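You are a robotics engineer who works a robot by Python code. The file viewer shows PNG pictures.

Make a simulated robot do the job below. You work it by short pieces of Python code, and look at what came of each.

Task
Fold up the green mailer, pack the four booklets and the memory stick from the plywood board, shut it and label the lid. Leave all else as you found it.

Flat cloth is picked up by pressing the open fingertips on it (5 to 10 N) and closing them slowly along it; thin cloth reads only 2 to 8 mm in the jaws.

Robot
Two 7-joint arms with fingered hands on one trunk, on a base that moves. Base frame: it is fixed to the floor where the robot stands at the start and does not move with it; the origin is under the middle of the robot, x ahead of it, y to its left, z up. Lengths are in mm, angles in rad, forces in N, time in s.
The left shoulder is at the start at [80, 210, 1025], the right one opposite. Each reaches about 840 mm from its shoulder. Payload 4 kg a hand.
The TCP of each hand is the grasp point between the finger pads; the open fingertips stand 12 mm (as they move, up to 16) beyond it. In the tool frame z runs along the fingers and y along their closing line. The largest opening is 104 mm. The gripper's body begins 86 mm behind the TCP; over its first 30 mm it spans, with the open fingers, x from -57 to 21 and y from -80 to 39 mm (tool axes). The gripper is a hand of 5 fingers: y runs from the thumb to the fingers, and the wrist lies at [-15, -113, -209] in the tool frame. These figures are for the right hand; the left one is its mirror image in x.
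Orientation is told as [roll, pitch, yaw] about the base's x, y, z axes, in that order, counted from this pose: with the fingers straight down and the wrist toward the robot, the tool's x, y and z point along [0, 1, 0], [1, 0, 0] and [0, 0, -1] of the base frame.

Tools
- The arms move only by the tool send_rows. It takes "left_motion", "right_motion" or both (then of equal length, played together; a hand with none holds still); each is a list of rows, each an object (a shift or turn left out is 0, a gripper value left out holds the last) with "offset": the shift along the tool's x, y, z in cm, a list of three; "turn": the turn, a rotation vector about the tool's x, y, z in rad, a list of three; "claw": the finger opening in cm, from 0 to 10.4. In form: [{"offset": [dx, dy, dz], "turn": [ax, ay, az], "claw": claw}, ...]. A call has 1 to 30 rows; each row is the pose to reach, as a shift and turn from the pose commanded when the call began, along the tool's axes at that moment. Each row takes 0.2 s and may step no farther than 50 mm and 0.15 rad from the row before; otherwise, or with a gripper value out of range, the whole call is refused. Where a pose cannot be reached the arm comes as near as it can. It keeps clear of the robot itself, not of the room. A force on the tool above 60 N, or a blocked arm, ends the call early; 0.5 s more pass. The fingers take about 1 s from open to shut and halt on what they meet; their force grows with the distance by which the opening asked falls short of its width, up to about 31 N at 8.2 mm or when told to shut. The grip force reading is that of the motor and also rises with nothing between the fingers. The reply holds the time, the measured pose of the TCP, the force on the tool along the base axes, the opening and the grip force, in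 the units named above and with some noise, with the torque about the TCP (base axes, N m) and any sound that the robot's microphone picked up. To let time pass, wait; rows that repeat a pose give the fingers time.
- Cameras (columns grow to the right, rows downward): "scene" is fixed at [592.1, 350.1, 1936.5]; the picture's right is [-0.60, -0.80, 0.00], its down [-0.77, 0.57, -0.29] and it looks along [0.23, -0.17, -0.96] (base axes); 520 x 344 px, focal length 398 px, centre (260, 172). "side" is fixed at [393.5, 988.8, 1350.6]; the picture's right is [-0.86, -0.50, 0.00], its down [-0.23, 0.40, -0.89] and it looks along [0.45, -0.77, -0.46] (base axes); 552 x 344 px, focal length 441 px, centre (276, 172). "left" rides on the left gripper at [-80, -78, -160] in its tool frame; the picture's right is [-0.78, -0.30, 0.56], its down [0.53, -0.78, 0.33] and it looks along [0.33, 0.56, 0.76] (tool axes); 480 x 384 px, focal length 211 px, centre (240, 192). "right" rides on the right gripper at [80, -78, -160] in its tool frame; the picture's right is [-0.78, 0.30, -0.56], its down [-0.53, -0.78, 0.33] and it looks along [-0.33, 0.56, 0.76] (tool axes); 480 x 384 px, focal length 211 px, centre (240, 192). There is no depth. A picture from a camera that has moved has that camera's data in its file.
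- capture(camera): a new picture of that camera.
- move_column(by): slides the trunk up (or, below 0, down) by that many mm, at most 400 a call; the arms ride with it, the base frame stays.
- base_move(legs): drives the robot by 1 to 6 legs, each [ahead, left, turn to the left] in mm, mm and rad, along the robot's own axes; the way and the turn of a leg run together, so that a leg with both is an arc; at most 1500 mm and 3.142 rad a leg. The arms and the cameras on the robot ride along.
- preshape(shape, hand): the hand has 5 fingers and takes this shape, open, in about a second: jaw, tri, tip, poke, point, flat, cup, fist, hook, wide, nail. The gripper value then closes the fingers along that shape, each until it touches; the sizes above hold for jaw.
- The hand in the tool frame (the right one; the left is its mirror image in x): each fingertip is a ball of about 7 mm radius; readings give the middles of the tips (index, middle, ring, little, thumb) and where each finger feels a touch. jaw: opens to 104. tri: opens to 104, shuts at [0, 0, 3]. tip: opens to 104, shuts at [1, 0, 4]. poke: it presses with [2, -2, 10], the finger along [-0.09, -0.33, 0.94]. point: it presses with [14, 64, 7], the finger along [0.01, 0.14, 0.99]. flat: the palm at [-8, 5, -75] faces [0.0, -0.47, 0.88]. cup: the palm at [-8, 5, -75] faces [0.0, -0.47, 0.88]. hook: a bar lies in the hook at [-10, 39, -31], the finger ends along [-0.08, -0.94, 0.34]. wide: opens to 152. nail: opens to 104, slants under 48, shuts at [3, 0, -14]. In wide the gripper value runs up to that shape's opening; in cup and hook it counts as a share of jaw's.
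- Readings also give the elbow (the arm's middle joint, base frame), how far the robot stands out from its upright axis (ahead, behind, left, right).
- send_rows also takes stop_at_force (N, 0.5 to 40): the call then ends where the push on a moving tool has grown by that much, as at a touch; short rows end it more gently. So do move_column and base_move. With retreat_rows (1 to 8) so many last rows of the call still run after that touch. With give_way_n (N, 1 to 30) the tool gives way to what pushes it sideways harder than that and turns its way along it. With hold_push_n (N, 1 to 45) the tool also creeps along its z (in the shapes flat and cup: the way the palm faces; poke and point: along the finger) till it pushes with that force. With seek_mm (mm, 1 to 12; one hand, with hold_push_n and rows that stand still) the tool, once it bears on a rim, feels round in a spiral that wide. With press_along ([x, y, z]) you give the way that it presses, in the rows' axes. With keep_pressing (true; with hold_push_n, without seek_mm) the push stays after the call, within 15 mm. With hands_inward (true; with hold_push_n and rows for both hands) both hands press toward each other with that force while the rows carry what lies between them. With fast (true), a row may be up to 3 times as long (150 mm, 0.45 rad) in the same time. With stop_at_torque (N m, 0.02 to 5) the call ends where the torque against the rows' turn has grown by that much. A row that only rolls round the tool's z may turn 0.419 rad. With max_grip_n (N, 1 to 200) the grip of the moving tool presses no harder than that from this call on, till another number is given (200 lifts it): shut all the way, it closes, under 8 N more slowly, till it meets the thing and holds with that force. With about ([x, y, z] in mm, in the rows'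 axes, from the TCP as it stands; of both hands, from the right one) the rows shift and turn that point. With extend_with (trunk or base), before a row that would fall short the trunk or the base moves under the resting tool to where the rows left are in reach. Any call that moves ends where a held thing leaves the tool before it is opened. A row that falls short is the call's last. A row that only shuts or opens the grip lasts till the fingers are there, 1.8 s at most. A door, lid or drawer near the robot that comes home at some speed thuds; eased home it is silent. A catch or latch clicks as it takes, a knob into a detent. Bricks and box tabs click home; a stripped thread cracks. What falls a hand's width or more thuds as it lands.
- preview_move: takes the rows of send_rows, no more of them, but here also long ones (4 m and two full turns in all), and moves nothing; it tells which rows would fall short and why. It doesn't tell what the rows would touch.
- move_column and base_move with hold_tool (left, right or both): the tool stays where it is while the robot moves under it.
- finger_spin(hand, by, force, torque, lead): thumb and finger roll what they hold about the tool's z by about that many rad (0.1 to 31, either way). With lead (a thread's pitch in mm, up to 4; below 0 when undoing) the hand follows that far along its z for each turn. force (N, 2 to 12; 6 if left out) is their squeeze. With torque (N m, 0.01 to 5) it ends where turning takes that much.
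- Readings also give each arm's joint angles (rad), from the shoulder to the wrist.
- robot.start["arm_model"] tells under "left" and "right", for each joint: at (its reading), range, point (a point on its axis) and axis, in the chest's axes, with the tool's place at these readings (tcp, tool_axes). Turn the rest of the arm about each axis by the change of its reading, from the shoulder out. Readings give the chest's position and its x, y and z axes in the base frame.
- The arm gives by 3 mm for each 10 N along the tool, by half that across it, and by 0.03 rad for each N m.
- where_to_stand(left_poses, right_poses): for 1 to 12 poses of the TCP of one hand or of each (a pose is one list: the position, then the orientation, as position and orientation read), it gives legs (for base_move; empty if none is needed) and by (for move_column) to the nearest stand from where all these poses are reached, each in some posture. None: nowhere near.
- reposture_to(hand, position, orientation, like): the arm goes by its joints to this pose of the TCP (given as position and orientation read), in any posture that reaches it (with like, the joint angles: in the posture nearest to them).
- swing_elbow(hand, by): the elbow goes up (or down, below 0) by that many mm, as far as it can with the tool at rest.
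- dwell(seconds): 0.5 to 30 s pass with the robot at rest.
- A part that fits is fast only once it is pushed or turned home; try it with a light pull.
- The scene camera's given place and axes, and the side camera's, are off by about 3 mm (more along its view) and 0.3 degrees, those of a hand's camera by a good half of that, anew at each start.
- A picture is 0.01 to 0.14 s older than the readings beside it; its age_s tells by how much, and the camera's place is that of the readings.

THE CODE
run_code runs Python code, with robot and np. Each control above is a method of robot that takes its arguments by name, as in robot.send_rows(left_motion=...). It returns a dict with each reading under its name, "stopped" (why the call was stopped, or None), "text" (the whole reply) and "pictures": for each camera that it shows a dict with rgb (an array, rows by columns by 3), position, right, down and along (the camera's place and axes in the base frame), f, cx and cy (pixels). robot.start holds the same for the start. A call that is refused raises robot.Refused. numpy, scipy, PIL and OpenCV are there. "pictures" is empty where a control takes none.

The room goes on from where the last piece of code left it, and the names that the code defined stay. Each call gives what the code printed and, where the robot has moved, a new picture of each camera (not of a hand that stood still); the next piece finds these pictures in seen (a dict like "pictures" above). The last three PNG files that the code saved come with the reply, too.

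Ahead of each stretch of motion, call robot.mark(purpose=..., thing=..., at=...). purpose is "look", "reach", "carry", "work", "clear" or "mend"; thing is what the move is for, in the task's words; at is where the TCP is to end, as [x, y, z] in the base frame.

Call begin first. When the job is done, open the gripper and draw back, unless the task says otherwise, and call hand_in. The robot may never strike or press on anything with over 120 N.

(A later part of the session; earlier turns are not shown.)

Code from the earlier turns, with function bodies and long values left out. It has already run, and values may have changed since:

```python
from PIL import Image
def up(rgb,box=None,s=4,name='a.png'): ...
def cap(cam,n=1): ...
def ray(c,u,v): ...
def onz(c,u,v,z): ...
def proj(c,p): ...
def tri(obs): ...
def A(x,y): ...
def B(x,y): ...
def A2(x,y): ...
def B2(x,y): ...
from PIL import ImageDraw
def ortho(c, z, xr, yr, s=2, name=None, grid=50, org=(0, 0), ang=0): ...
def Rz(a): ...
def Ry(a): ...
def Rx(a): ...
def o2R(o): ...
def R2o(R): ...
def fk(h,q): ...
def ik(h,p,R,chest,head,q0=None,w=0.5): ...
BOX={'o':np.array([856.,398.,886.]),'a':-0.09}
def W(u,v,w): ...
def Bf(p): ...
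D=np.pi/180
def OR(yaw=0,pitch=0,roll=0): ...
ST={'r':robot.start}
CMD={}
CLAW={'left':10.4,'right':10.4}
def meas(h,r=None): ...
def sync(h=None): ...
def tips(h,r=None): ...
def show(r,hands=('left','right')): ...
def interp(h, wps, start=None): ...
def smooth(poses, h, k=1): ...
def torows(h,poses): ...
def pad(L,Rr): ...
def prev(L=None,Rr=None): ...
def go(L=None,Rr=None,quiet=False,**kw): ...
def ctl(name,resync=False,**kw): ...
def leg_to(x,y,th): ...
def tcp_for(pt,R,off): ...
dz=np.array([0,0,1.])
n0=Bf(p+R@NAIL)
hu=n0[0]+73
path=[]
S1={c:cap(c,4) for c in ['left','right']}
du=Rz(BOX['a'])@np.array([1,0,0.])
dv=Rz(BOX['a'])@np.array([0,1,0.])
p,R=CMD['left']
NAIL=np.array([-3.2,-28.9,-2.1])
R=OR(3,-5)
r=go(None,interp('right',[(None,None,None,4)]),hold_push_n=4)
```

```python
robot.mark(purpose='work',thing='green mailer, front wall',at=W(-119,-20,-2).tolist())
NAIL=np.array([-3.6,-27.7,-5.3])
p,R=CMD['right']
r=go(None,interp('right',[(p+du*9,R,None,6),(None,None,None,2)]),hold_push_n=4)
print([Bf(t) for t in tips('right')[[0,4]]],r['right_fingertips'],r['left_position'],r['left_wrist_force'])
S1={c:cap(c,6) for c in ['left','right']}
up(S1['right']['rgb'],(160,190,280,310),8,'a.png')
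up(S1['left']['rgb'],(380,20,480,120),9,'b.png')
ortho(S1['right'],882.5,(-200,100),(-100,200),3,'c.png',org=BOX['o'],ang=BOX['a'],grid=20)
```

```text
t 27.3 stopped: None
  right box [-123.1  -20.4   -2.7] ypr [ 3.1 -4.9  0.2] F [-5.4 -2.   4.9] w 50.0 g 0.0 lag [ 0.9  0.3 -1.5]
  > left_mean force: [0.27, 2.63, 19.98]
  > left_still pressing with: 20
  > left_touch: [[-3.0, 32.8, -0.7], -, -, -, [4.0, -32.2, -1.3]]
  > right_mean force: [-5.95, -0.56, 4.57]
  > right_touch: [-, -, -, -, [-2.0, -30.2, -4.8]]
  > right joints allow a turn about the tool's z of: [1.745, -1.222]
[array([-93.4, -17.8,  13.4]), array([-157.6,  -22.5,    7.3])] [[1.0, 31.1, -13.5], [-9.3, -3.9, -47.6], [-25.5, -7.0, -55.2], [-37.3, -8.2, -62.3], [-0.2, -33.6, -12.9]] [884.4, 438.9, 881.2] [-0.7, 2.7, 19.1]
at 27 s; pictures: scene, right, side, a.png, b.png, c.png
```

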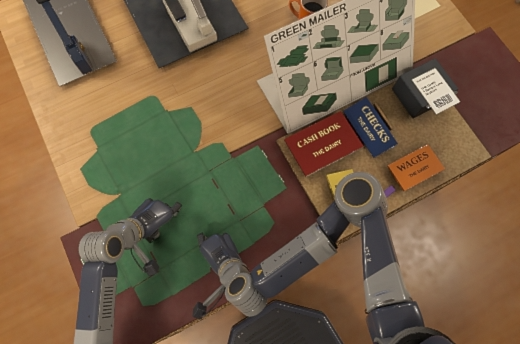

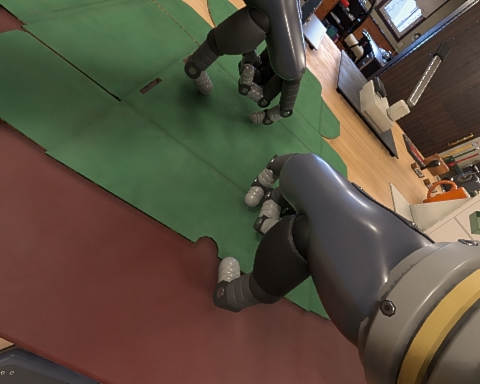

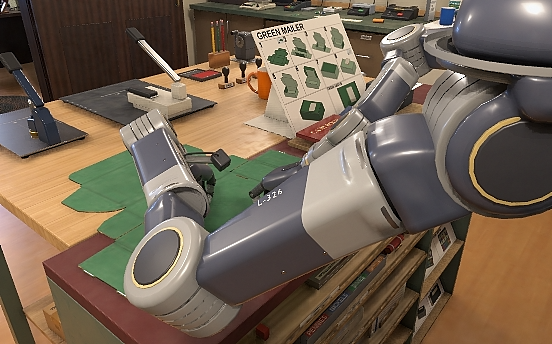

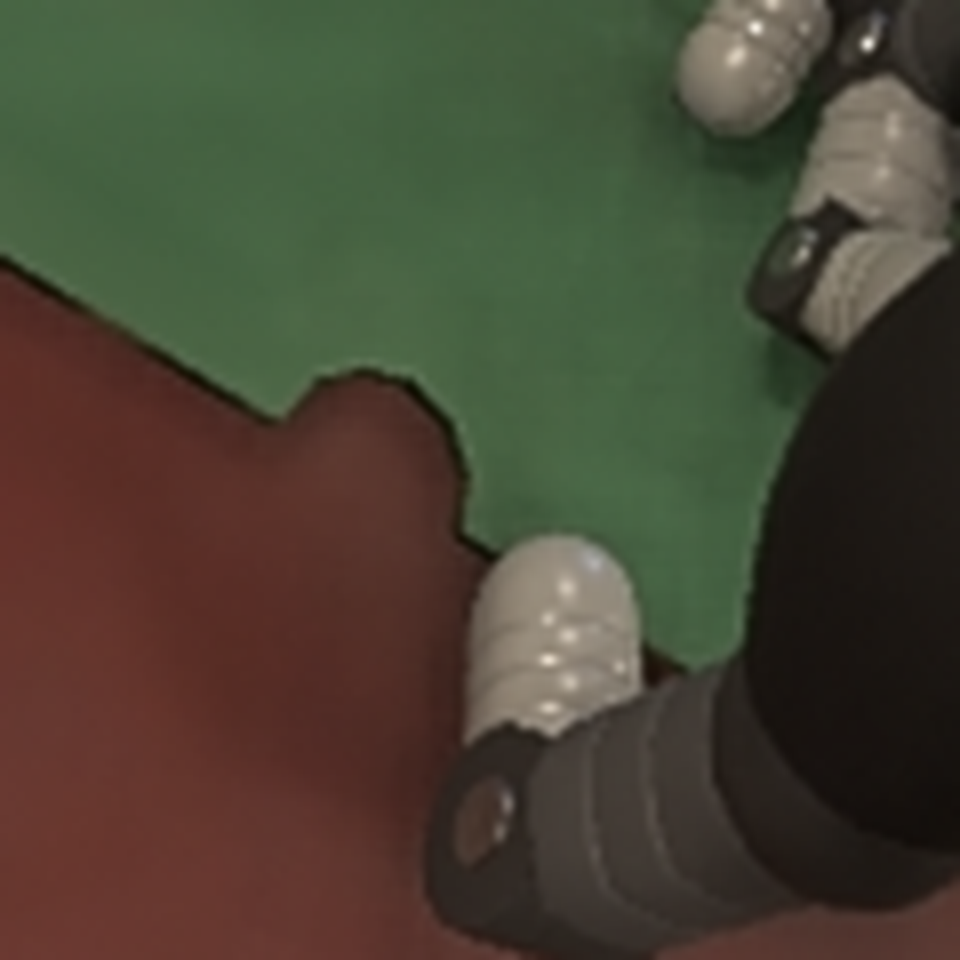

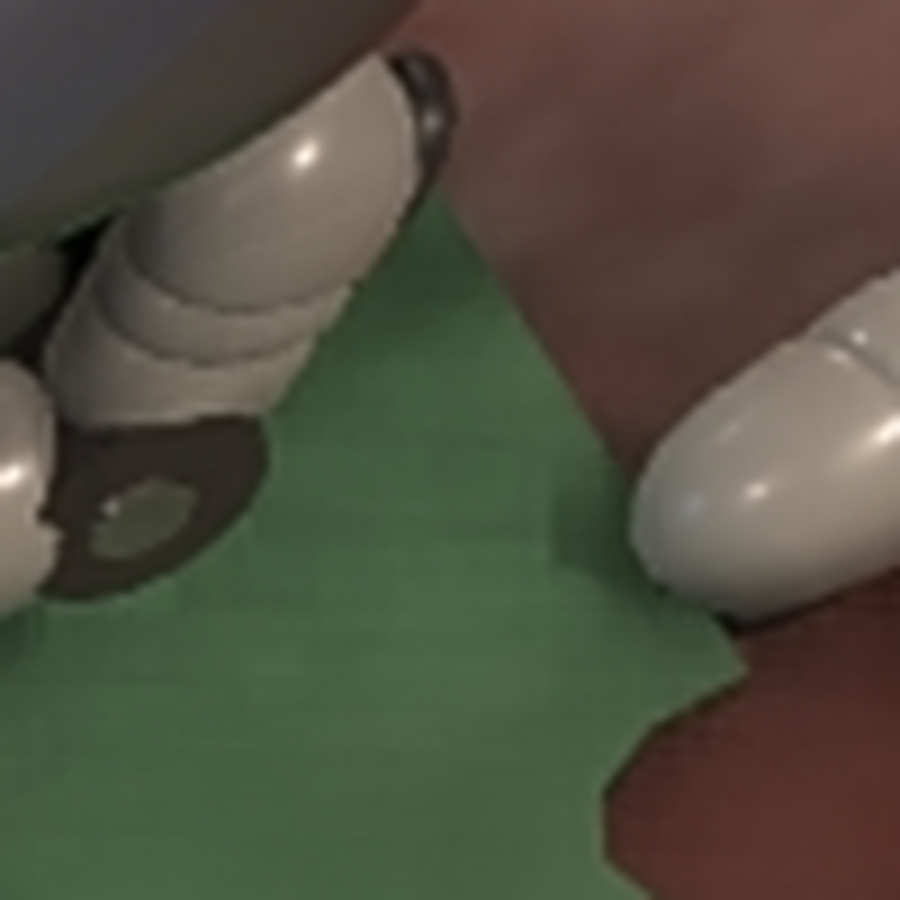

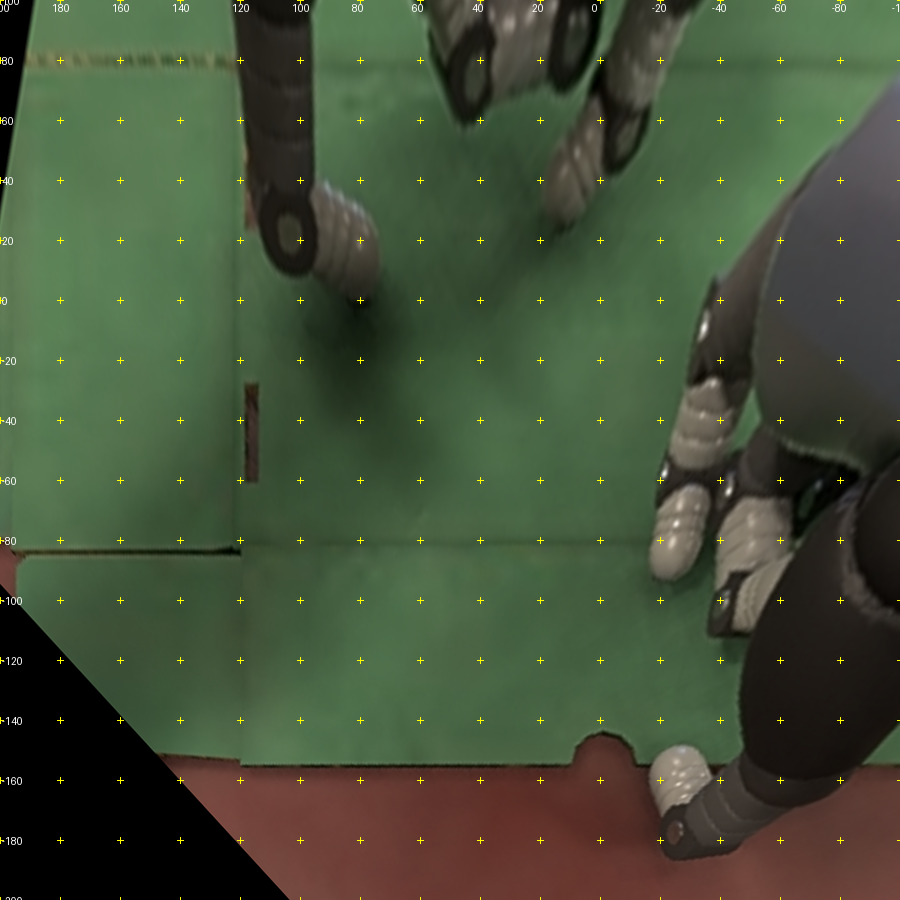

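```python
def go(L=None,Rr=None,quiet=False,**kw):
    L,Rr=pad(L,Rr)
    if L: kw['left_motion']=torows('left',L)
    if Rr: kw['right_motion']=torows('right',Rr)
    old=dict(CMD)
    r=robot.send_rows(**kw); ST['r']=r
    for h,X in (('left',L),('right',Rr)):
        if X:
            CLAW[h]=X[-1][2]
            p,R=meas(h); F=R.T@np.array(r[h+'_wrist_force'])
            if r['stopped'] or 'give_way_n' in kw:
                CMD[h]=(p-R@(F*np.array([.3,.3,.3])),R)
            elif 'hold_push_n' in kw:
                pl,Rl=X[-1][:2]; z=Rl[:,2] if 'press_along' not in kw else old[h][1]@np.array(kw['press_along'])
                CMD[h]=(pl+z*((p-pl)@z-0.3*(np.array(r[h+'_wrist_force'])@z)),Rl)
            elif np.linalg.norm(p-X[-1][0])>15: print('!! far from aim',h,p-X[-1][0]); CMD[h]=(p,R)
            else: CMD[h]=(X[-1][0],X[-1][1])
    if not quiet: show(r,[h for h,X in (('left',L),('right',Rr)) if X])
    return r
p,R=CMD['right']; R=OR(3,-5)
path=[]
for th,dr in [(1,0.3),(2,0.6),(3.5,1.0),(5.5,1.2),(8,1.4),(11,1.6),(14,1.8)]:
    rr=74-dr
    path.append((p+du*(74-rr*np.cos(th*D))+dz*rr*np.sin(th*D),CMD['right'][1],5.0))
r=go(None,path)
S1={c:cap(c,4) for c in ['left','right']}
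up(S1['right']['rgb'],(160,190,280,310),8,'a.png')
up(S1['left']['rgb'],(380,0,480,120),8,'b.png')
```

```text
t 29.0 stopped: None
  right box [-119.1  -21.3   12. ] ypr [ 3.  -5.3  0.1] F [-6.6 -0.7 -1.7] w 49.8 g 0.1 lag [0.8 1.2 1.2]
  > left_still pressing with: 20
  > left_touch: [[-2.7, 34.6, -0.3], -, -, -, [5.1, -30.5, -1.5]]
  > right_touch: [-, -, -, -, [0.9, -28.9, -6.3]]
  > right joints allow a turn about the tool's z of: [1.745, -1.222]
at 29 s; pictures: scene, right, side, a.png, b.png
```

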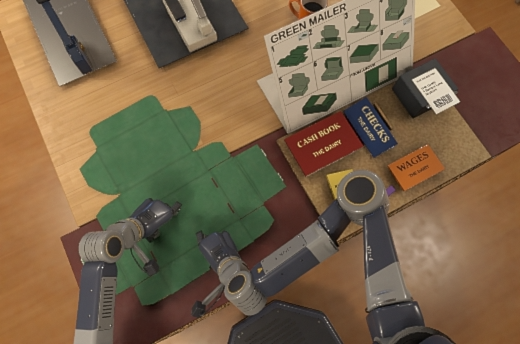

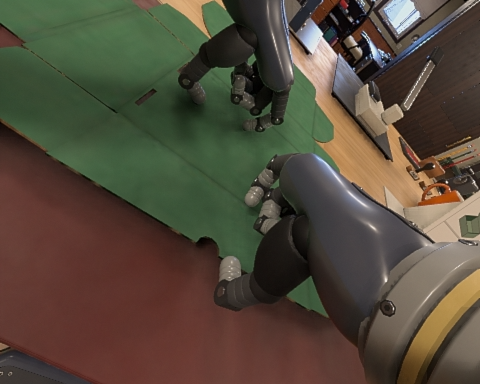

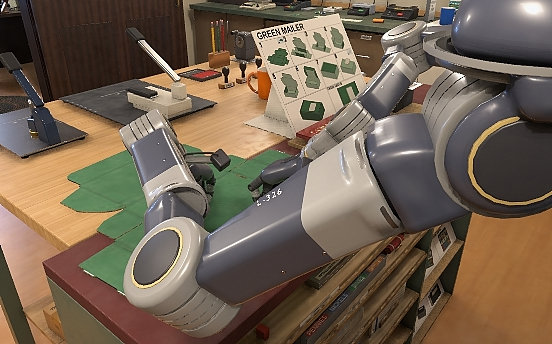

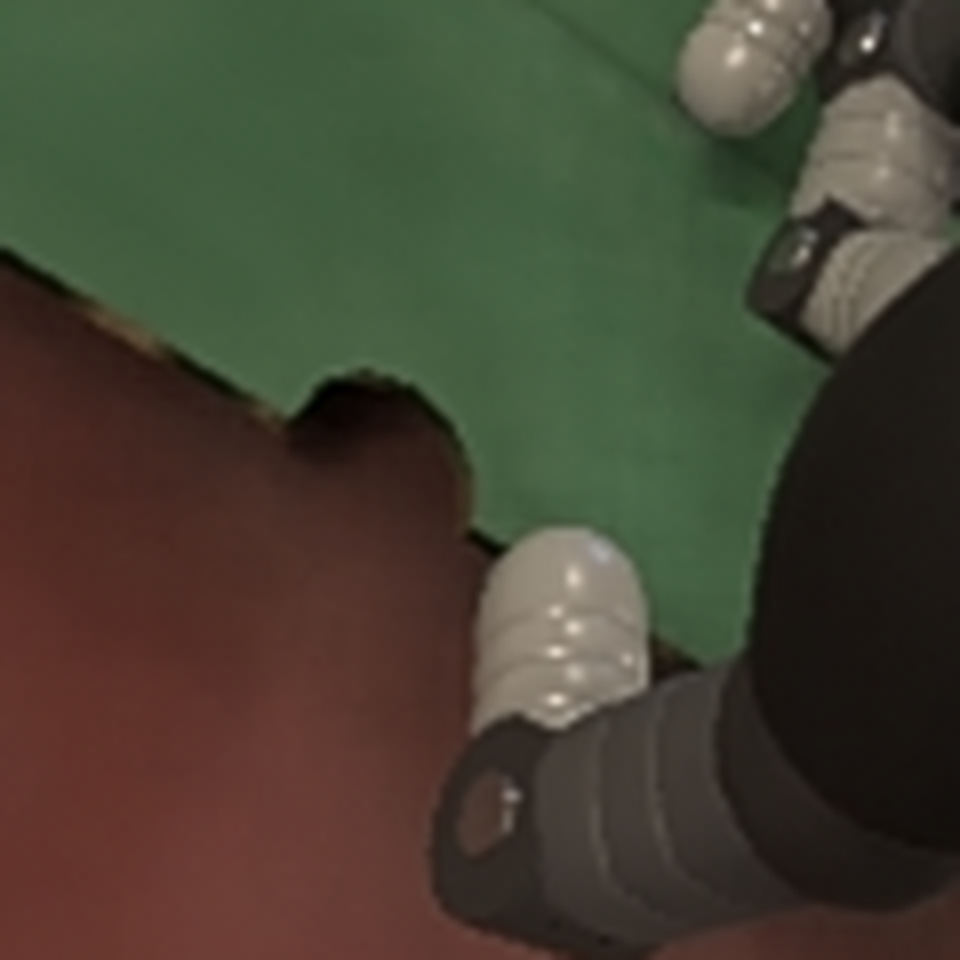

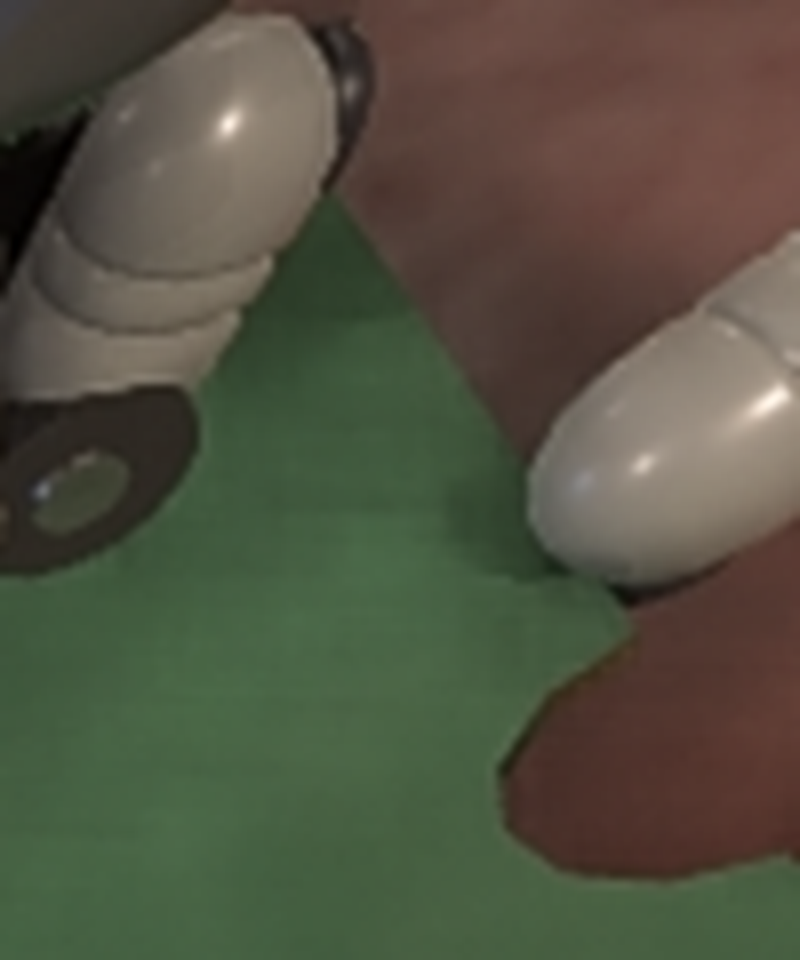

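```python
p,R=CMD['right']; CMD['right']=(p+du*3.4,OR(3,-5))
n=Bf(CMD['right'][0]+CMD['right'][1]@NAIL); print(n,np.hypot(n[0]+80,n[2]-1),np.degrees(np.arctan2(n[2]-1,-80-n[0])))
r0=np.hypot(n[0]+80,n[2]-1)
path=[]
for th in np.arange(18,111,6.5):
    rr=np.interp(th,[14,45,65,110],[r0,r0+0.5,r0,r0-5])
    R=OR(3,np.interp(th,[14,45,110],[-5,-5,-35]))
    path.append((tcp_for(W(-80-rr*np.cos(th*D),n[1],1+rr*np.sin(th*D)),R,NAIL),R,5.0))
prev(None,path)
r=go(None,path)
print(r['left_position'],r['left_wrist_force'],Bf(meas('right')[0]+meas('right')[1]@NAIL))
```

```text
[-142.7  -25.2   16.1] 64.48665835727746 13.539069848607761
every row is in reach
right fingertips at the last pose, as now bent (base frame): [[848.0, 377.0, 979.0], [800.0, 368.0, 987.0], [793.0, 352.0, 992.0], [787.0, 340.0, 997.0], [796.0, 377.0, 942.0]]
t 32.5 stopped: None
  right box [-39.2 -19.   71. ] ypr [  2.9 -34.5  -0.1] F [-3.4  1.7  2.1] w 50.1 g 0.0 lag [ 4.2 -1.2 -2.3]
  > left_still pressing with: 20
  > left_touch: [[-2.8, 33.9, -1.2], -, -, -, [4.1, -31.3, -1.8]]
  > right_touch: [-, -, -, -, [-3.4, -29.4, -4.2]]
  > right joints allow a turn about the tool's z of: [1.396, -6.283]
[886.6, 440.2, 881.4] [3.4, -0.5, 19.5] [-64.8 -23.9  59.7]
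at 32 s; pictures: scene, right, side
```

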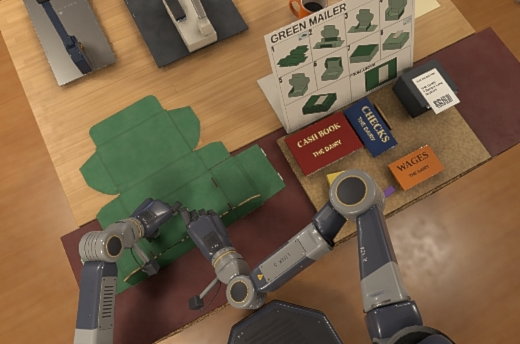

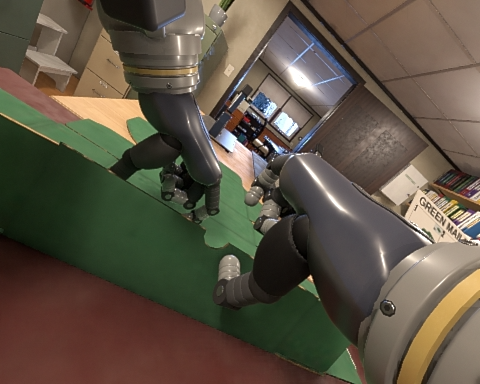

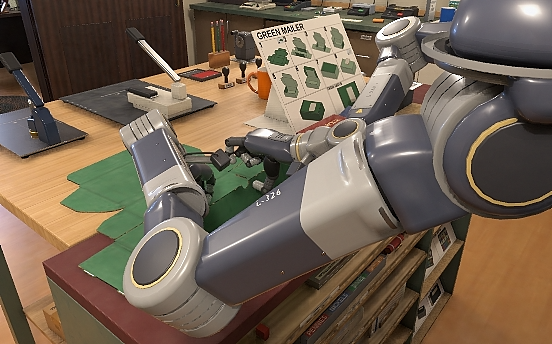

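```python
robot.mark(purpose='clear',thing='green mailer, front wall',at=W(-85,-60,115).tolist())
p,R=CMD['right']
r=go(None,smooth(interp('right',[(p-du*30+dz*3,R,None,2),(p-du*45+dz*40-dv*40,OR(15,-25),None,3)]),'right'))
# box model
G=dict(hu=79,hv=120,H=73.5,sv=123,lid=154,lv=111)
def Tr(t=(0,0,0),R=np.eye(3)):
    T=np.eye(4);T[:3,:3]=R;T[:3,3]=t;return T
def panels(a):
    g=lambda k:a.get(k,0)*D
    out={}
    def add(name,T,pts): out[name]=(T@np.array([[x,y,0,1] for x,y in pts]).T).T[:,:3]
    Tb=Tr((0,0,1.2)); hu,hv,H=G['hu'],G['hv'],G['H']
    add('base',Tb,[(-hu,-123),(hu,-123),(hu,123),(-hu,123)])
    Tf=Tb@Tr((-hu,0,0),Ry(g('F'))); add('F',Tf,[(0,-hv),(-H,-hv),(-H,-10),(-H+10,0),(-H,10),(-H,hv),(0,hv)])
    Tk=Tb@Tr((hu,0,0),Ry(-g('B'))); add('B',Tk,[(0,-hv),(H,-hv),(H,hv),(0,hv)])
    Tl=Tk@Tr((H+1,0,0),Ry(-g('lid'))); add('lid',Tl,[(0,-111),(153,-111),(153,111),(0,111)])
    Tt=Tl@Tr((153,0,0),Ry(-g('T'))); add('T',Tt,[(0,-106),(52,-106),(62,-102),(66,-92),(66,92),(62,102),(52,106),(0,106)])
    for s,n in ((1,'L'),(-1,'R')):
        T=Tf@Tr((0,s*hv,0),Rx(s*g('eF'+n))); add('eF'+n,T,[(-4,0),(-4,s*75),(-54,s*75),(-68,s*50),(-71,0)])
        T=Tk@Tr((0,s*hv,0),Rx(s*g('eB'+n))); add('eB'+n,T,[(4,0),(4,s*75),(54,s*75),(68,s*50),(71,0)])
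        T=Tl@Tr((0,s*111,0),Rx(s*g('f'+n))); add('f'+n,T,[(3,0),(8,s*17),(25,s*38),(67,s*65),(124,s*65),(146,0)])
        T=Tb@Tr((0,s*123,0),Rx(s*g('S'+n))); add('S'+n,T,[(-80,0),(-80,s*74),(80,s*74),(80,0)])
        T=T@Tr((0,s*74,0),Rx(s*g('I'+n)/2))@Tr((0,s*6.5,0),Rx(s*g('I'+n)/2)); add('I'+n,T,[(-76,0),(-73,s*71),(-54,s*71),(-53,s*75),(-29,s*75),(-28,s*71),(28,s*71),(29,s*75),(53,s*75),(54,s*71),(73,s*71),(76,0)])
    return out
ANG={'F':90}
def overlay(c,a,s=3,box=None,name='a.png',only=None,extra=None):
    im=Image.fromarray(c['rgb']); box=box or (0,0,im.width,im.height)
    im=im.crop(box); im=im.resize((int(im.width*s),int(im.height*s)),Image.LANCZOS); d=ImageDraw.Draw(im)
    for k,pts in panels(a).items():
        if only and k not in only: continue
        Pw=np.array([W(*q) for q in pts])
        if ((Pw-c['position'])@c['along']).min()<10: continue
        uv=(proj(c,Pw)-box[:2])*s
        d.line([tuple(x) for x in uv]+[tuple(uv[0])],fill=(255,255,0),width=1)
    for q in (extra or []):
        x,y=(proj(c,q)-box[:2])*s; d.ellipse([x-4,y-4,x+4,y+4],outline=(255,0,255))
    im.save(name)
def shots(cams=('left','right','scene','side'),n=4):
    global S1
    S1={c:cap(c,n) for c in cams}
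shots()
overlay(S1['scene'],ANG,5,(60,80,310,320),'a.png');overlay(S1['left'],ANG,3,None,'b.png');overlay(S1['right'],ANG,3,None,'c.png')
```

```text
t 34.6 stopped: None
  right box [-80.5 -58.5 107.5] ypr [ 14.9 -25.4  -0.1] F [-1.   0.5 -0.3] w 49.5 g 0.0 lag [ 0.5 -1.8  1.2]
  > left_still pressing with: 20
  > left_touch: [[-4.1, 33.6, -0.7], -, -, -, [4.4, -32.5, -2.0]]
  > right joints allow a turn about the tool's z of: [1.571, -0.524]
at 35 s; pictures: scene, right, side, a.png, b.png, c.png
```

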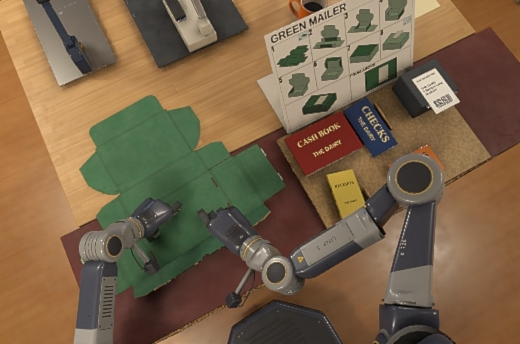

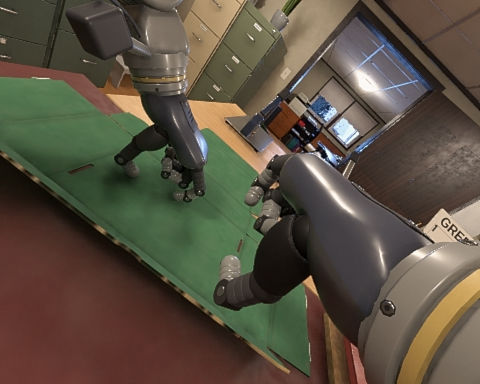

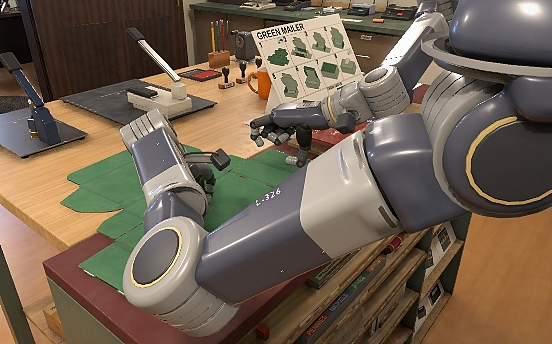

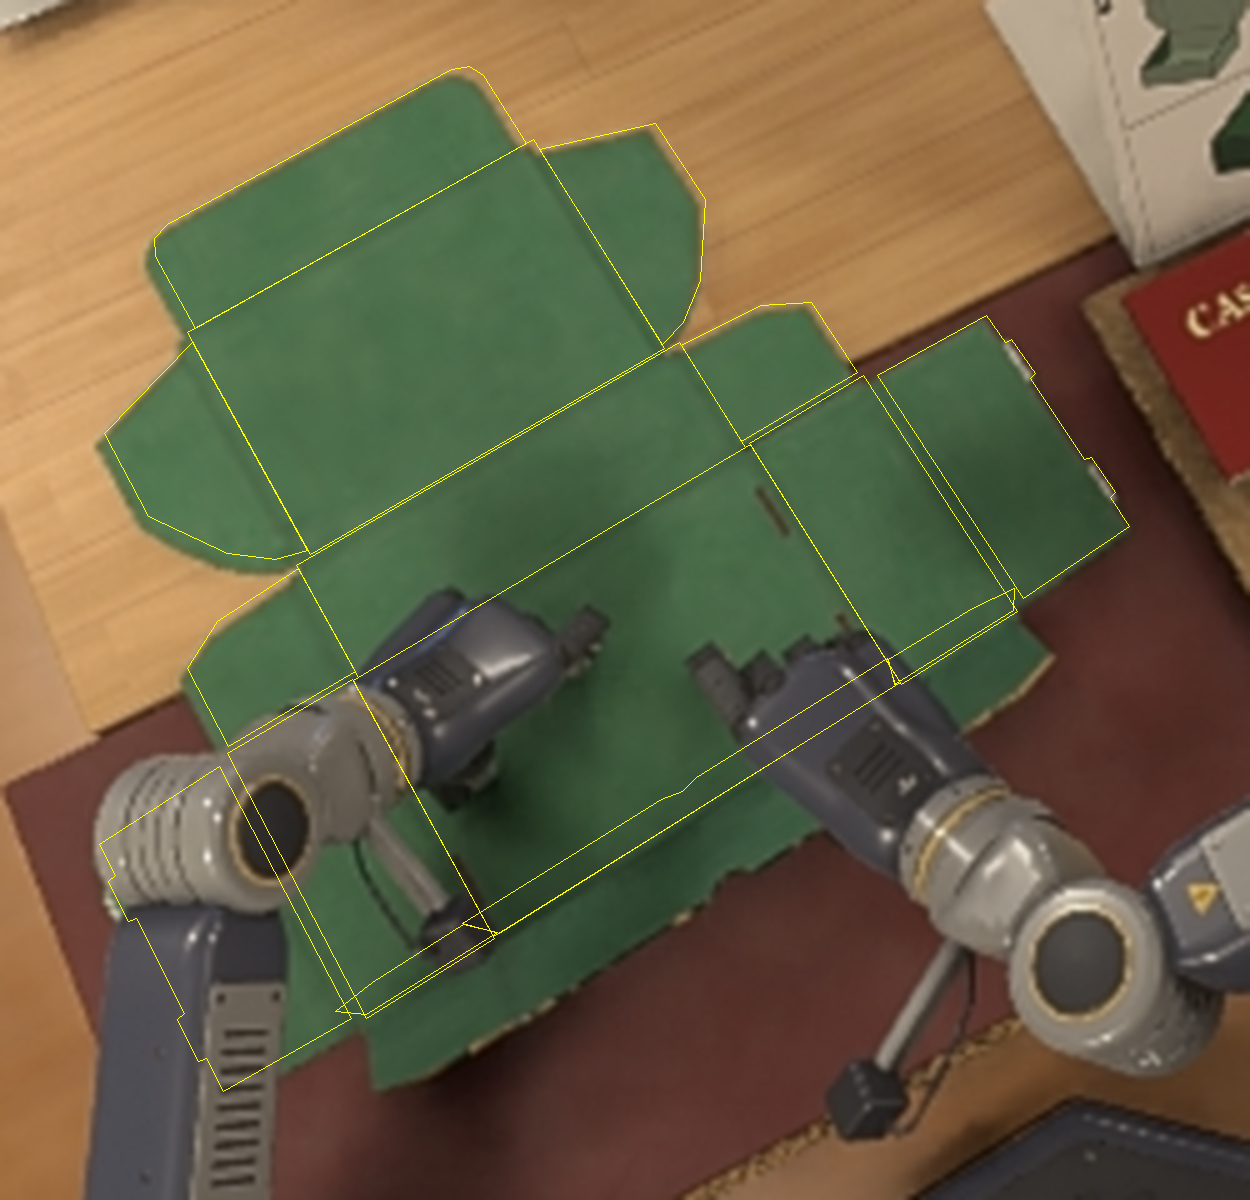

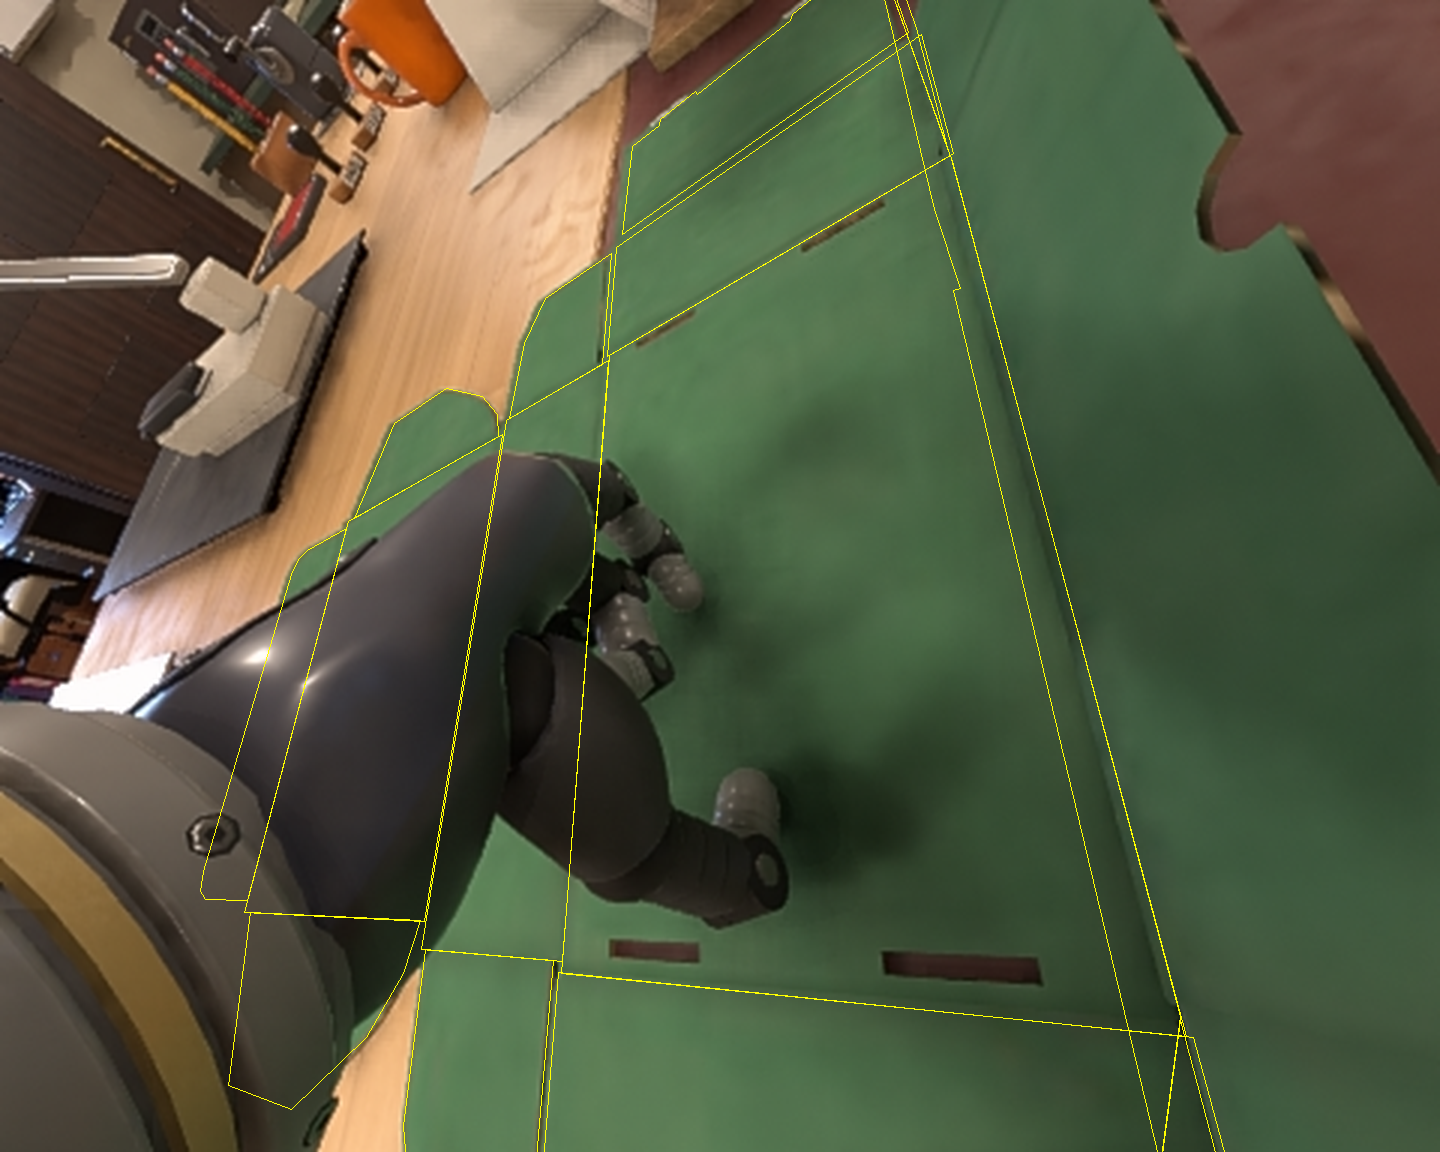

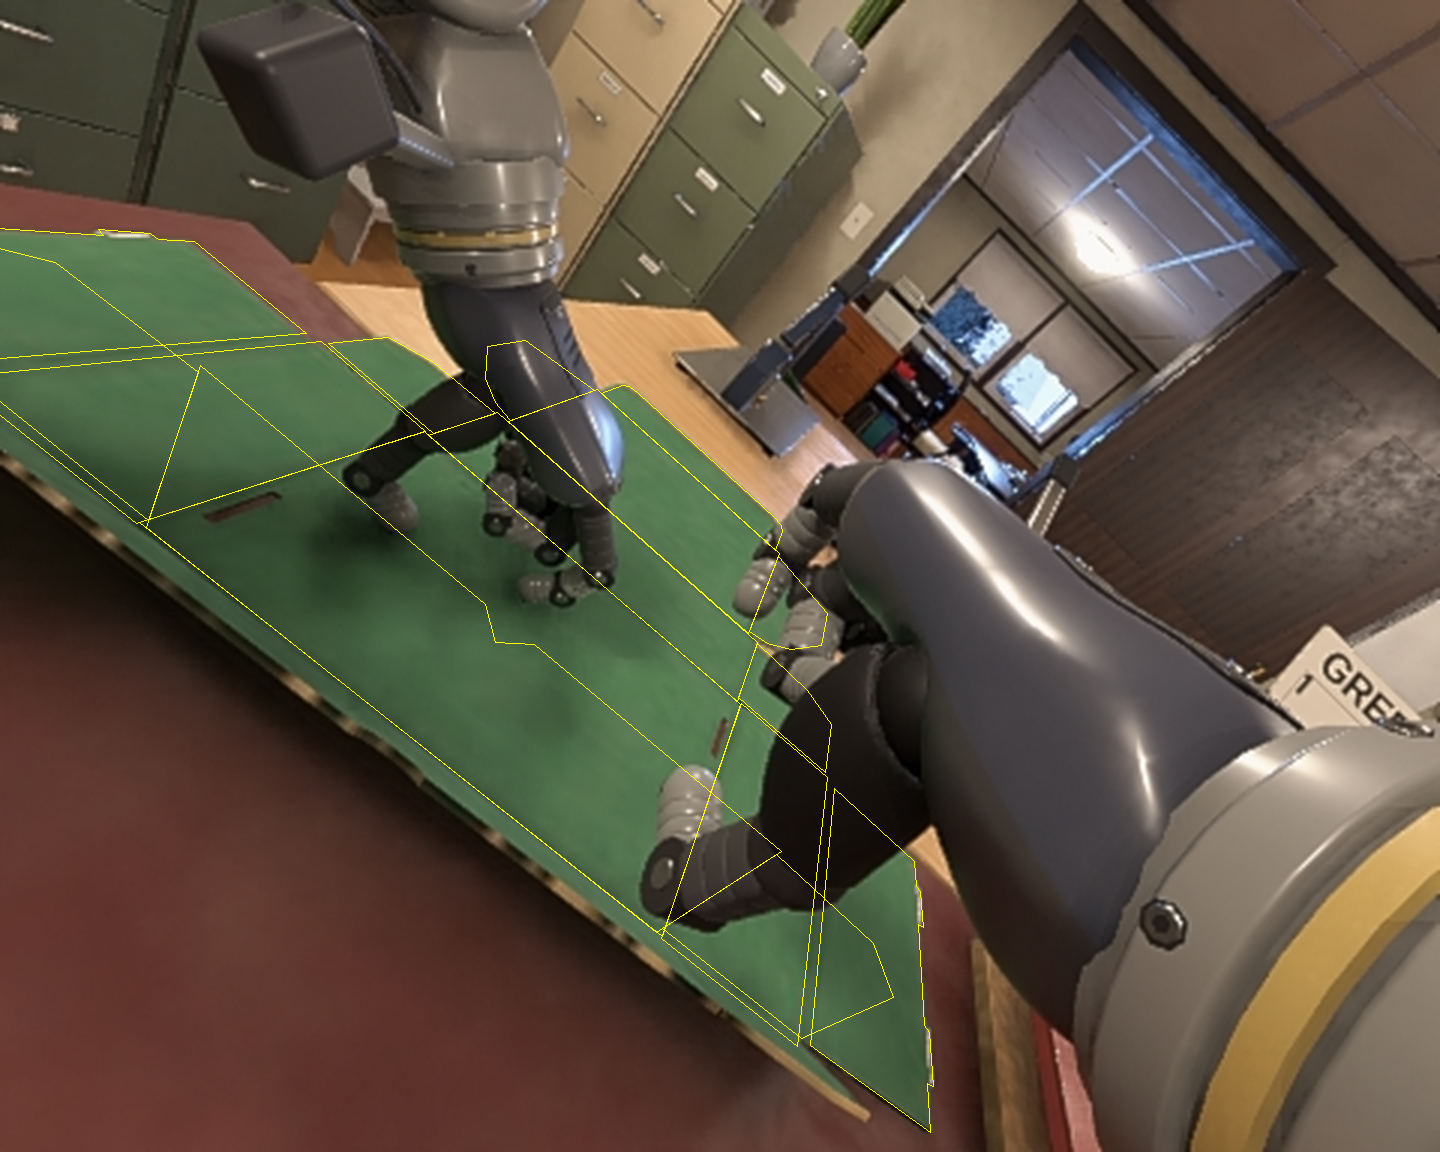

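```python
def fitang(key,obs,a=None,rng=(-20,180)):
    # obs: (cam,u,v,panel,vertex index)
    a=dict(a or ANG); best=[]
    for t in np.arange(rng[0],rng[1],0.5):
        a[key]=t; P_=panels(a)
        e=sum(np.sum((proj(c,W(*P_[k][i]))-[u,v])**2) for c,u,v,k,i in obs)
        best.append((e,t))
    e,t=min(best); return t,np.sqrt(e/len(obs))
print(fitang('F',[(S1['left'],1238/3,133/3,'F',2),(S1['left'],1283/3,226/3,'F',4)]))
print(fitang('F',[(S1['right'],868/3,1115/3,'eFR',2)]))
print(fitang('F',[(S1['scene'],60+1053/5,80+657/5,'eFR',2)]))
```

```text
(np.float64(54.0), np.float64(3.4269169195459575))
(np.float64(50.0), np.float64(0.5779041858182812))
(np.float64(45.0), np.float64(0.1646062506045447))
at 35 s; pictures: none, as the robot has not moved
```

```python
ANG['F']=51
pl,Rl=meas('left')
def tl(obs):
    p,e=tri(obs); return Bf(p),Rl.T@(p-pl),e
print('IP',tl([(S1['left'],767/3,868/3),(S1['right'],360/3,480/3)]))
print('tip',tl([(S1['left'],748/3,797/3),(S1['right'],402/3,515/3)]))
print('DIP',tl([(S1['left'],655/3,545/3),(S1['right'],563/3,592/3)]))
print('PIP',tl([(S1['left'],618/3,483/3),(S1['right'],600/3,578/3)]))
print('mid DIP',tl([(S1['left'],655/3,665/3),(S1['right'],497/3,522/3)]))
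print('thumb base',tl([(S1['left'],570/3,730/3),(S1['right'],485/3,405/3)]))
up(S1['right']['rgb'],(50,0,230,220),6,'a.png')
```

```text
IP (array([-8.7, 96.3, 21.3]), array([ -6.8, -53.9, -21.5]), [array([2.2, 1.9]), array([ 1.6, -0.1])])
tip (array([ 3.5, 78.8, 10.1]), array([ -1.1, -33.5,  -9.9]), [array([1.2, 0.9]), array([ 0.9, -0.1])])
DIP (array([29.8,  0.2, 18.2]), array([ -2.3,  49.5, -16.7]), [array([2. , 0.9]), array([ 1.2, -0.7])])
PIP (array([25. , -9.3, 42.3]), array([ -9.7,  57.2, -40.8]), [array([1.6, 0.7]), array([ 0.9, -0.6])])
mid DIP (array([18.5, 45.3, 31.5]), array([  2.1,   3.4, -30.7]), [array([0.9, 0.5]), array([ 0.6, -0.2])])
thumb base (array([-4.6, 72.3, 85. ]), array([-10. , -28.9, -84.9]), [array([-4.7, -2.3]), array([-2.1,  0.8])])
at 35 s; pictures: a.png
```

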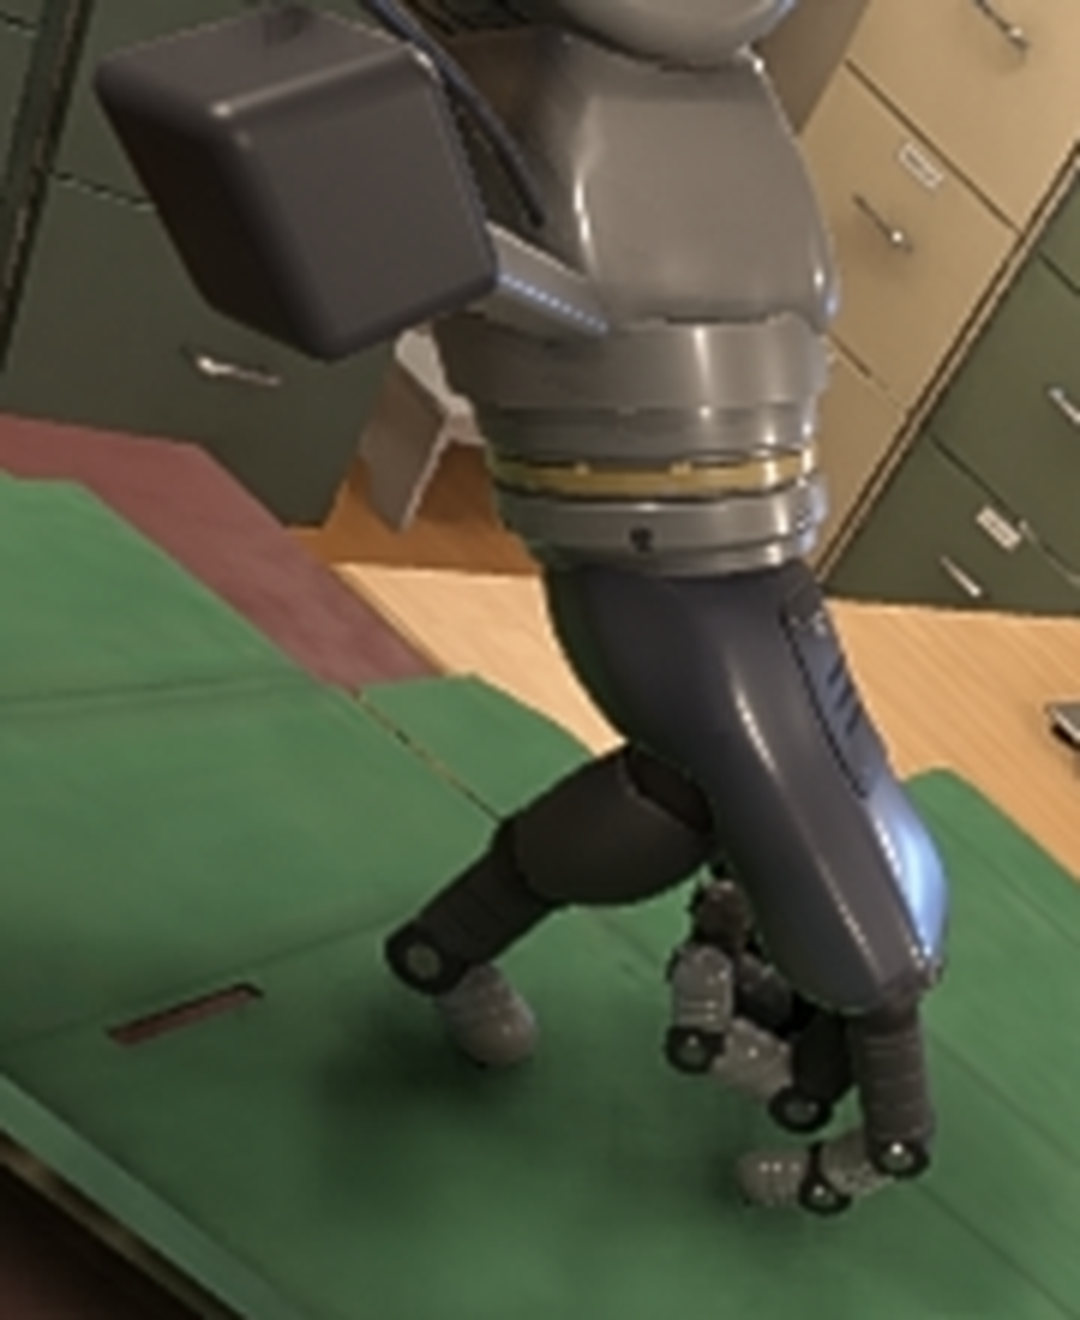

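```python
BOX['o']=W(1.5,0,0)
TH=np.array([1.2,-32.7,-14.3])
robot.mark(purpose='work',thing='green mailer, front wall',at=W(5,-68,60).tolist())
def ballF(th,rr=60,off=10.5,v=-70): return W(-79-rr*np.cos(th*D)-off*np.sin(th*D),v,1.2+rr*np.sin(th*D)-off*np.cos(th*D))
R=OR(8,-25)
print(Bf(tips('right')[4]),Bf(ballF(51)))
path=interp('right',[(tcp_for(W(-142,-70,78),R,TH),R,None,2),(tcp_for(W(-143,-70,46),R,TH),R,None,2)])
for th in list(np.arange(50,143,10.))+[143]:
    R=OR(8,np.interp(th,[50,100,143],[-25,-25,-18]))
    path.append((tcp_for(ballF(th),R,TH),R,5.0))
path+= [path[-1]]*3
prev(None,path)
r=go(None,path)
print(r['left_position'],r['left_wrist_force'],Bf(tips('right')[4]))
shots(('left','right'))
ANG['F']=140
overlay(S1['left'],ANG,2.5,None,'b.png');overlay(S1['right'],ANG,2.5,None,'c.png')
```

```text
[-116.6  -67.6  104.6] [-124.9  -70.    41.2]
every row is in reach
right fingertips at the last pose, as now bent (base frame): [[886.0, 330.0, 946.0], [843.0, 317.0, 967.0], [839.0, 301.0, 974.0], [836.0, 289.0, 980.0], [826.0, 325.0, 926.0]]
t 38.3 stopped: None
  right box [ -5.2 -65.8  47.3] ypr [  7.8 -18.    0.3] F [-8.4 -0.1  5.3] w 49.7 g 0.0 lag [ 3.1 -0.4 -5.1]
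  > left_mean force: [3.43, 0.5, 19.42]
  > left_still pressing with: 20
  > left_touch: [[-2.5, 34.6, -1.7], -, -, -, [4.2, -31.0, -2.1]]
  > right_mean force: [-8.23, 0.36, 4.97]
  > right_touch: [-, -, -, -, [-3.0, -27.5, -4.8]]
  > right joints allow a turn about the tool's z of: [2.269, -6.283]
[886.3, 440.2, 881.6] [3.0, 0.6, 20.9] [-40.6 -70.3  50.1]
at 38 s; pictures: scene, right, side, b.png, c.png
```

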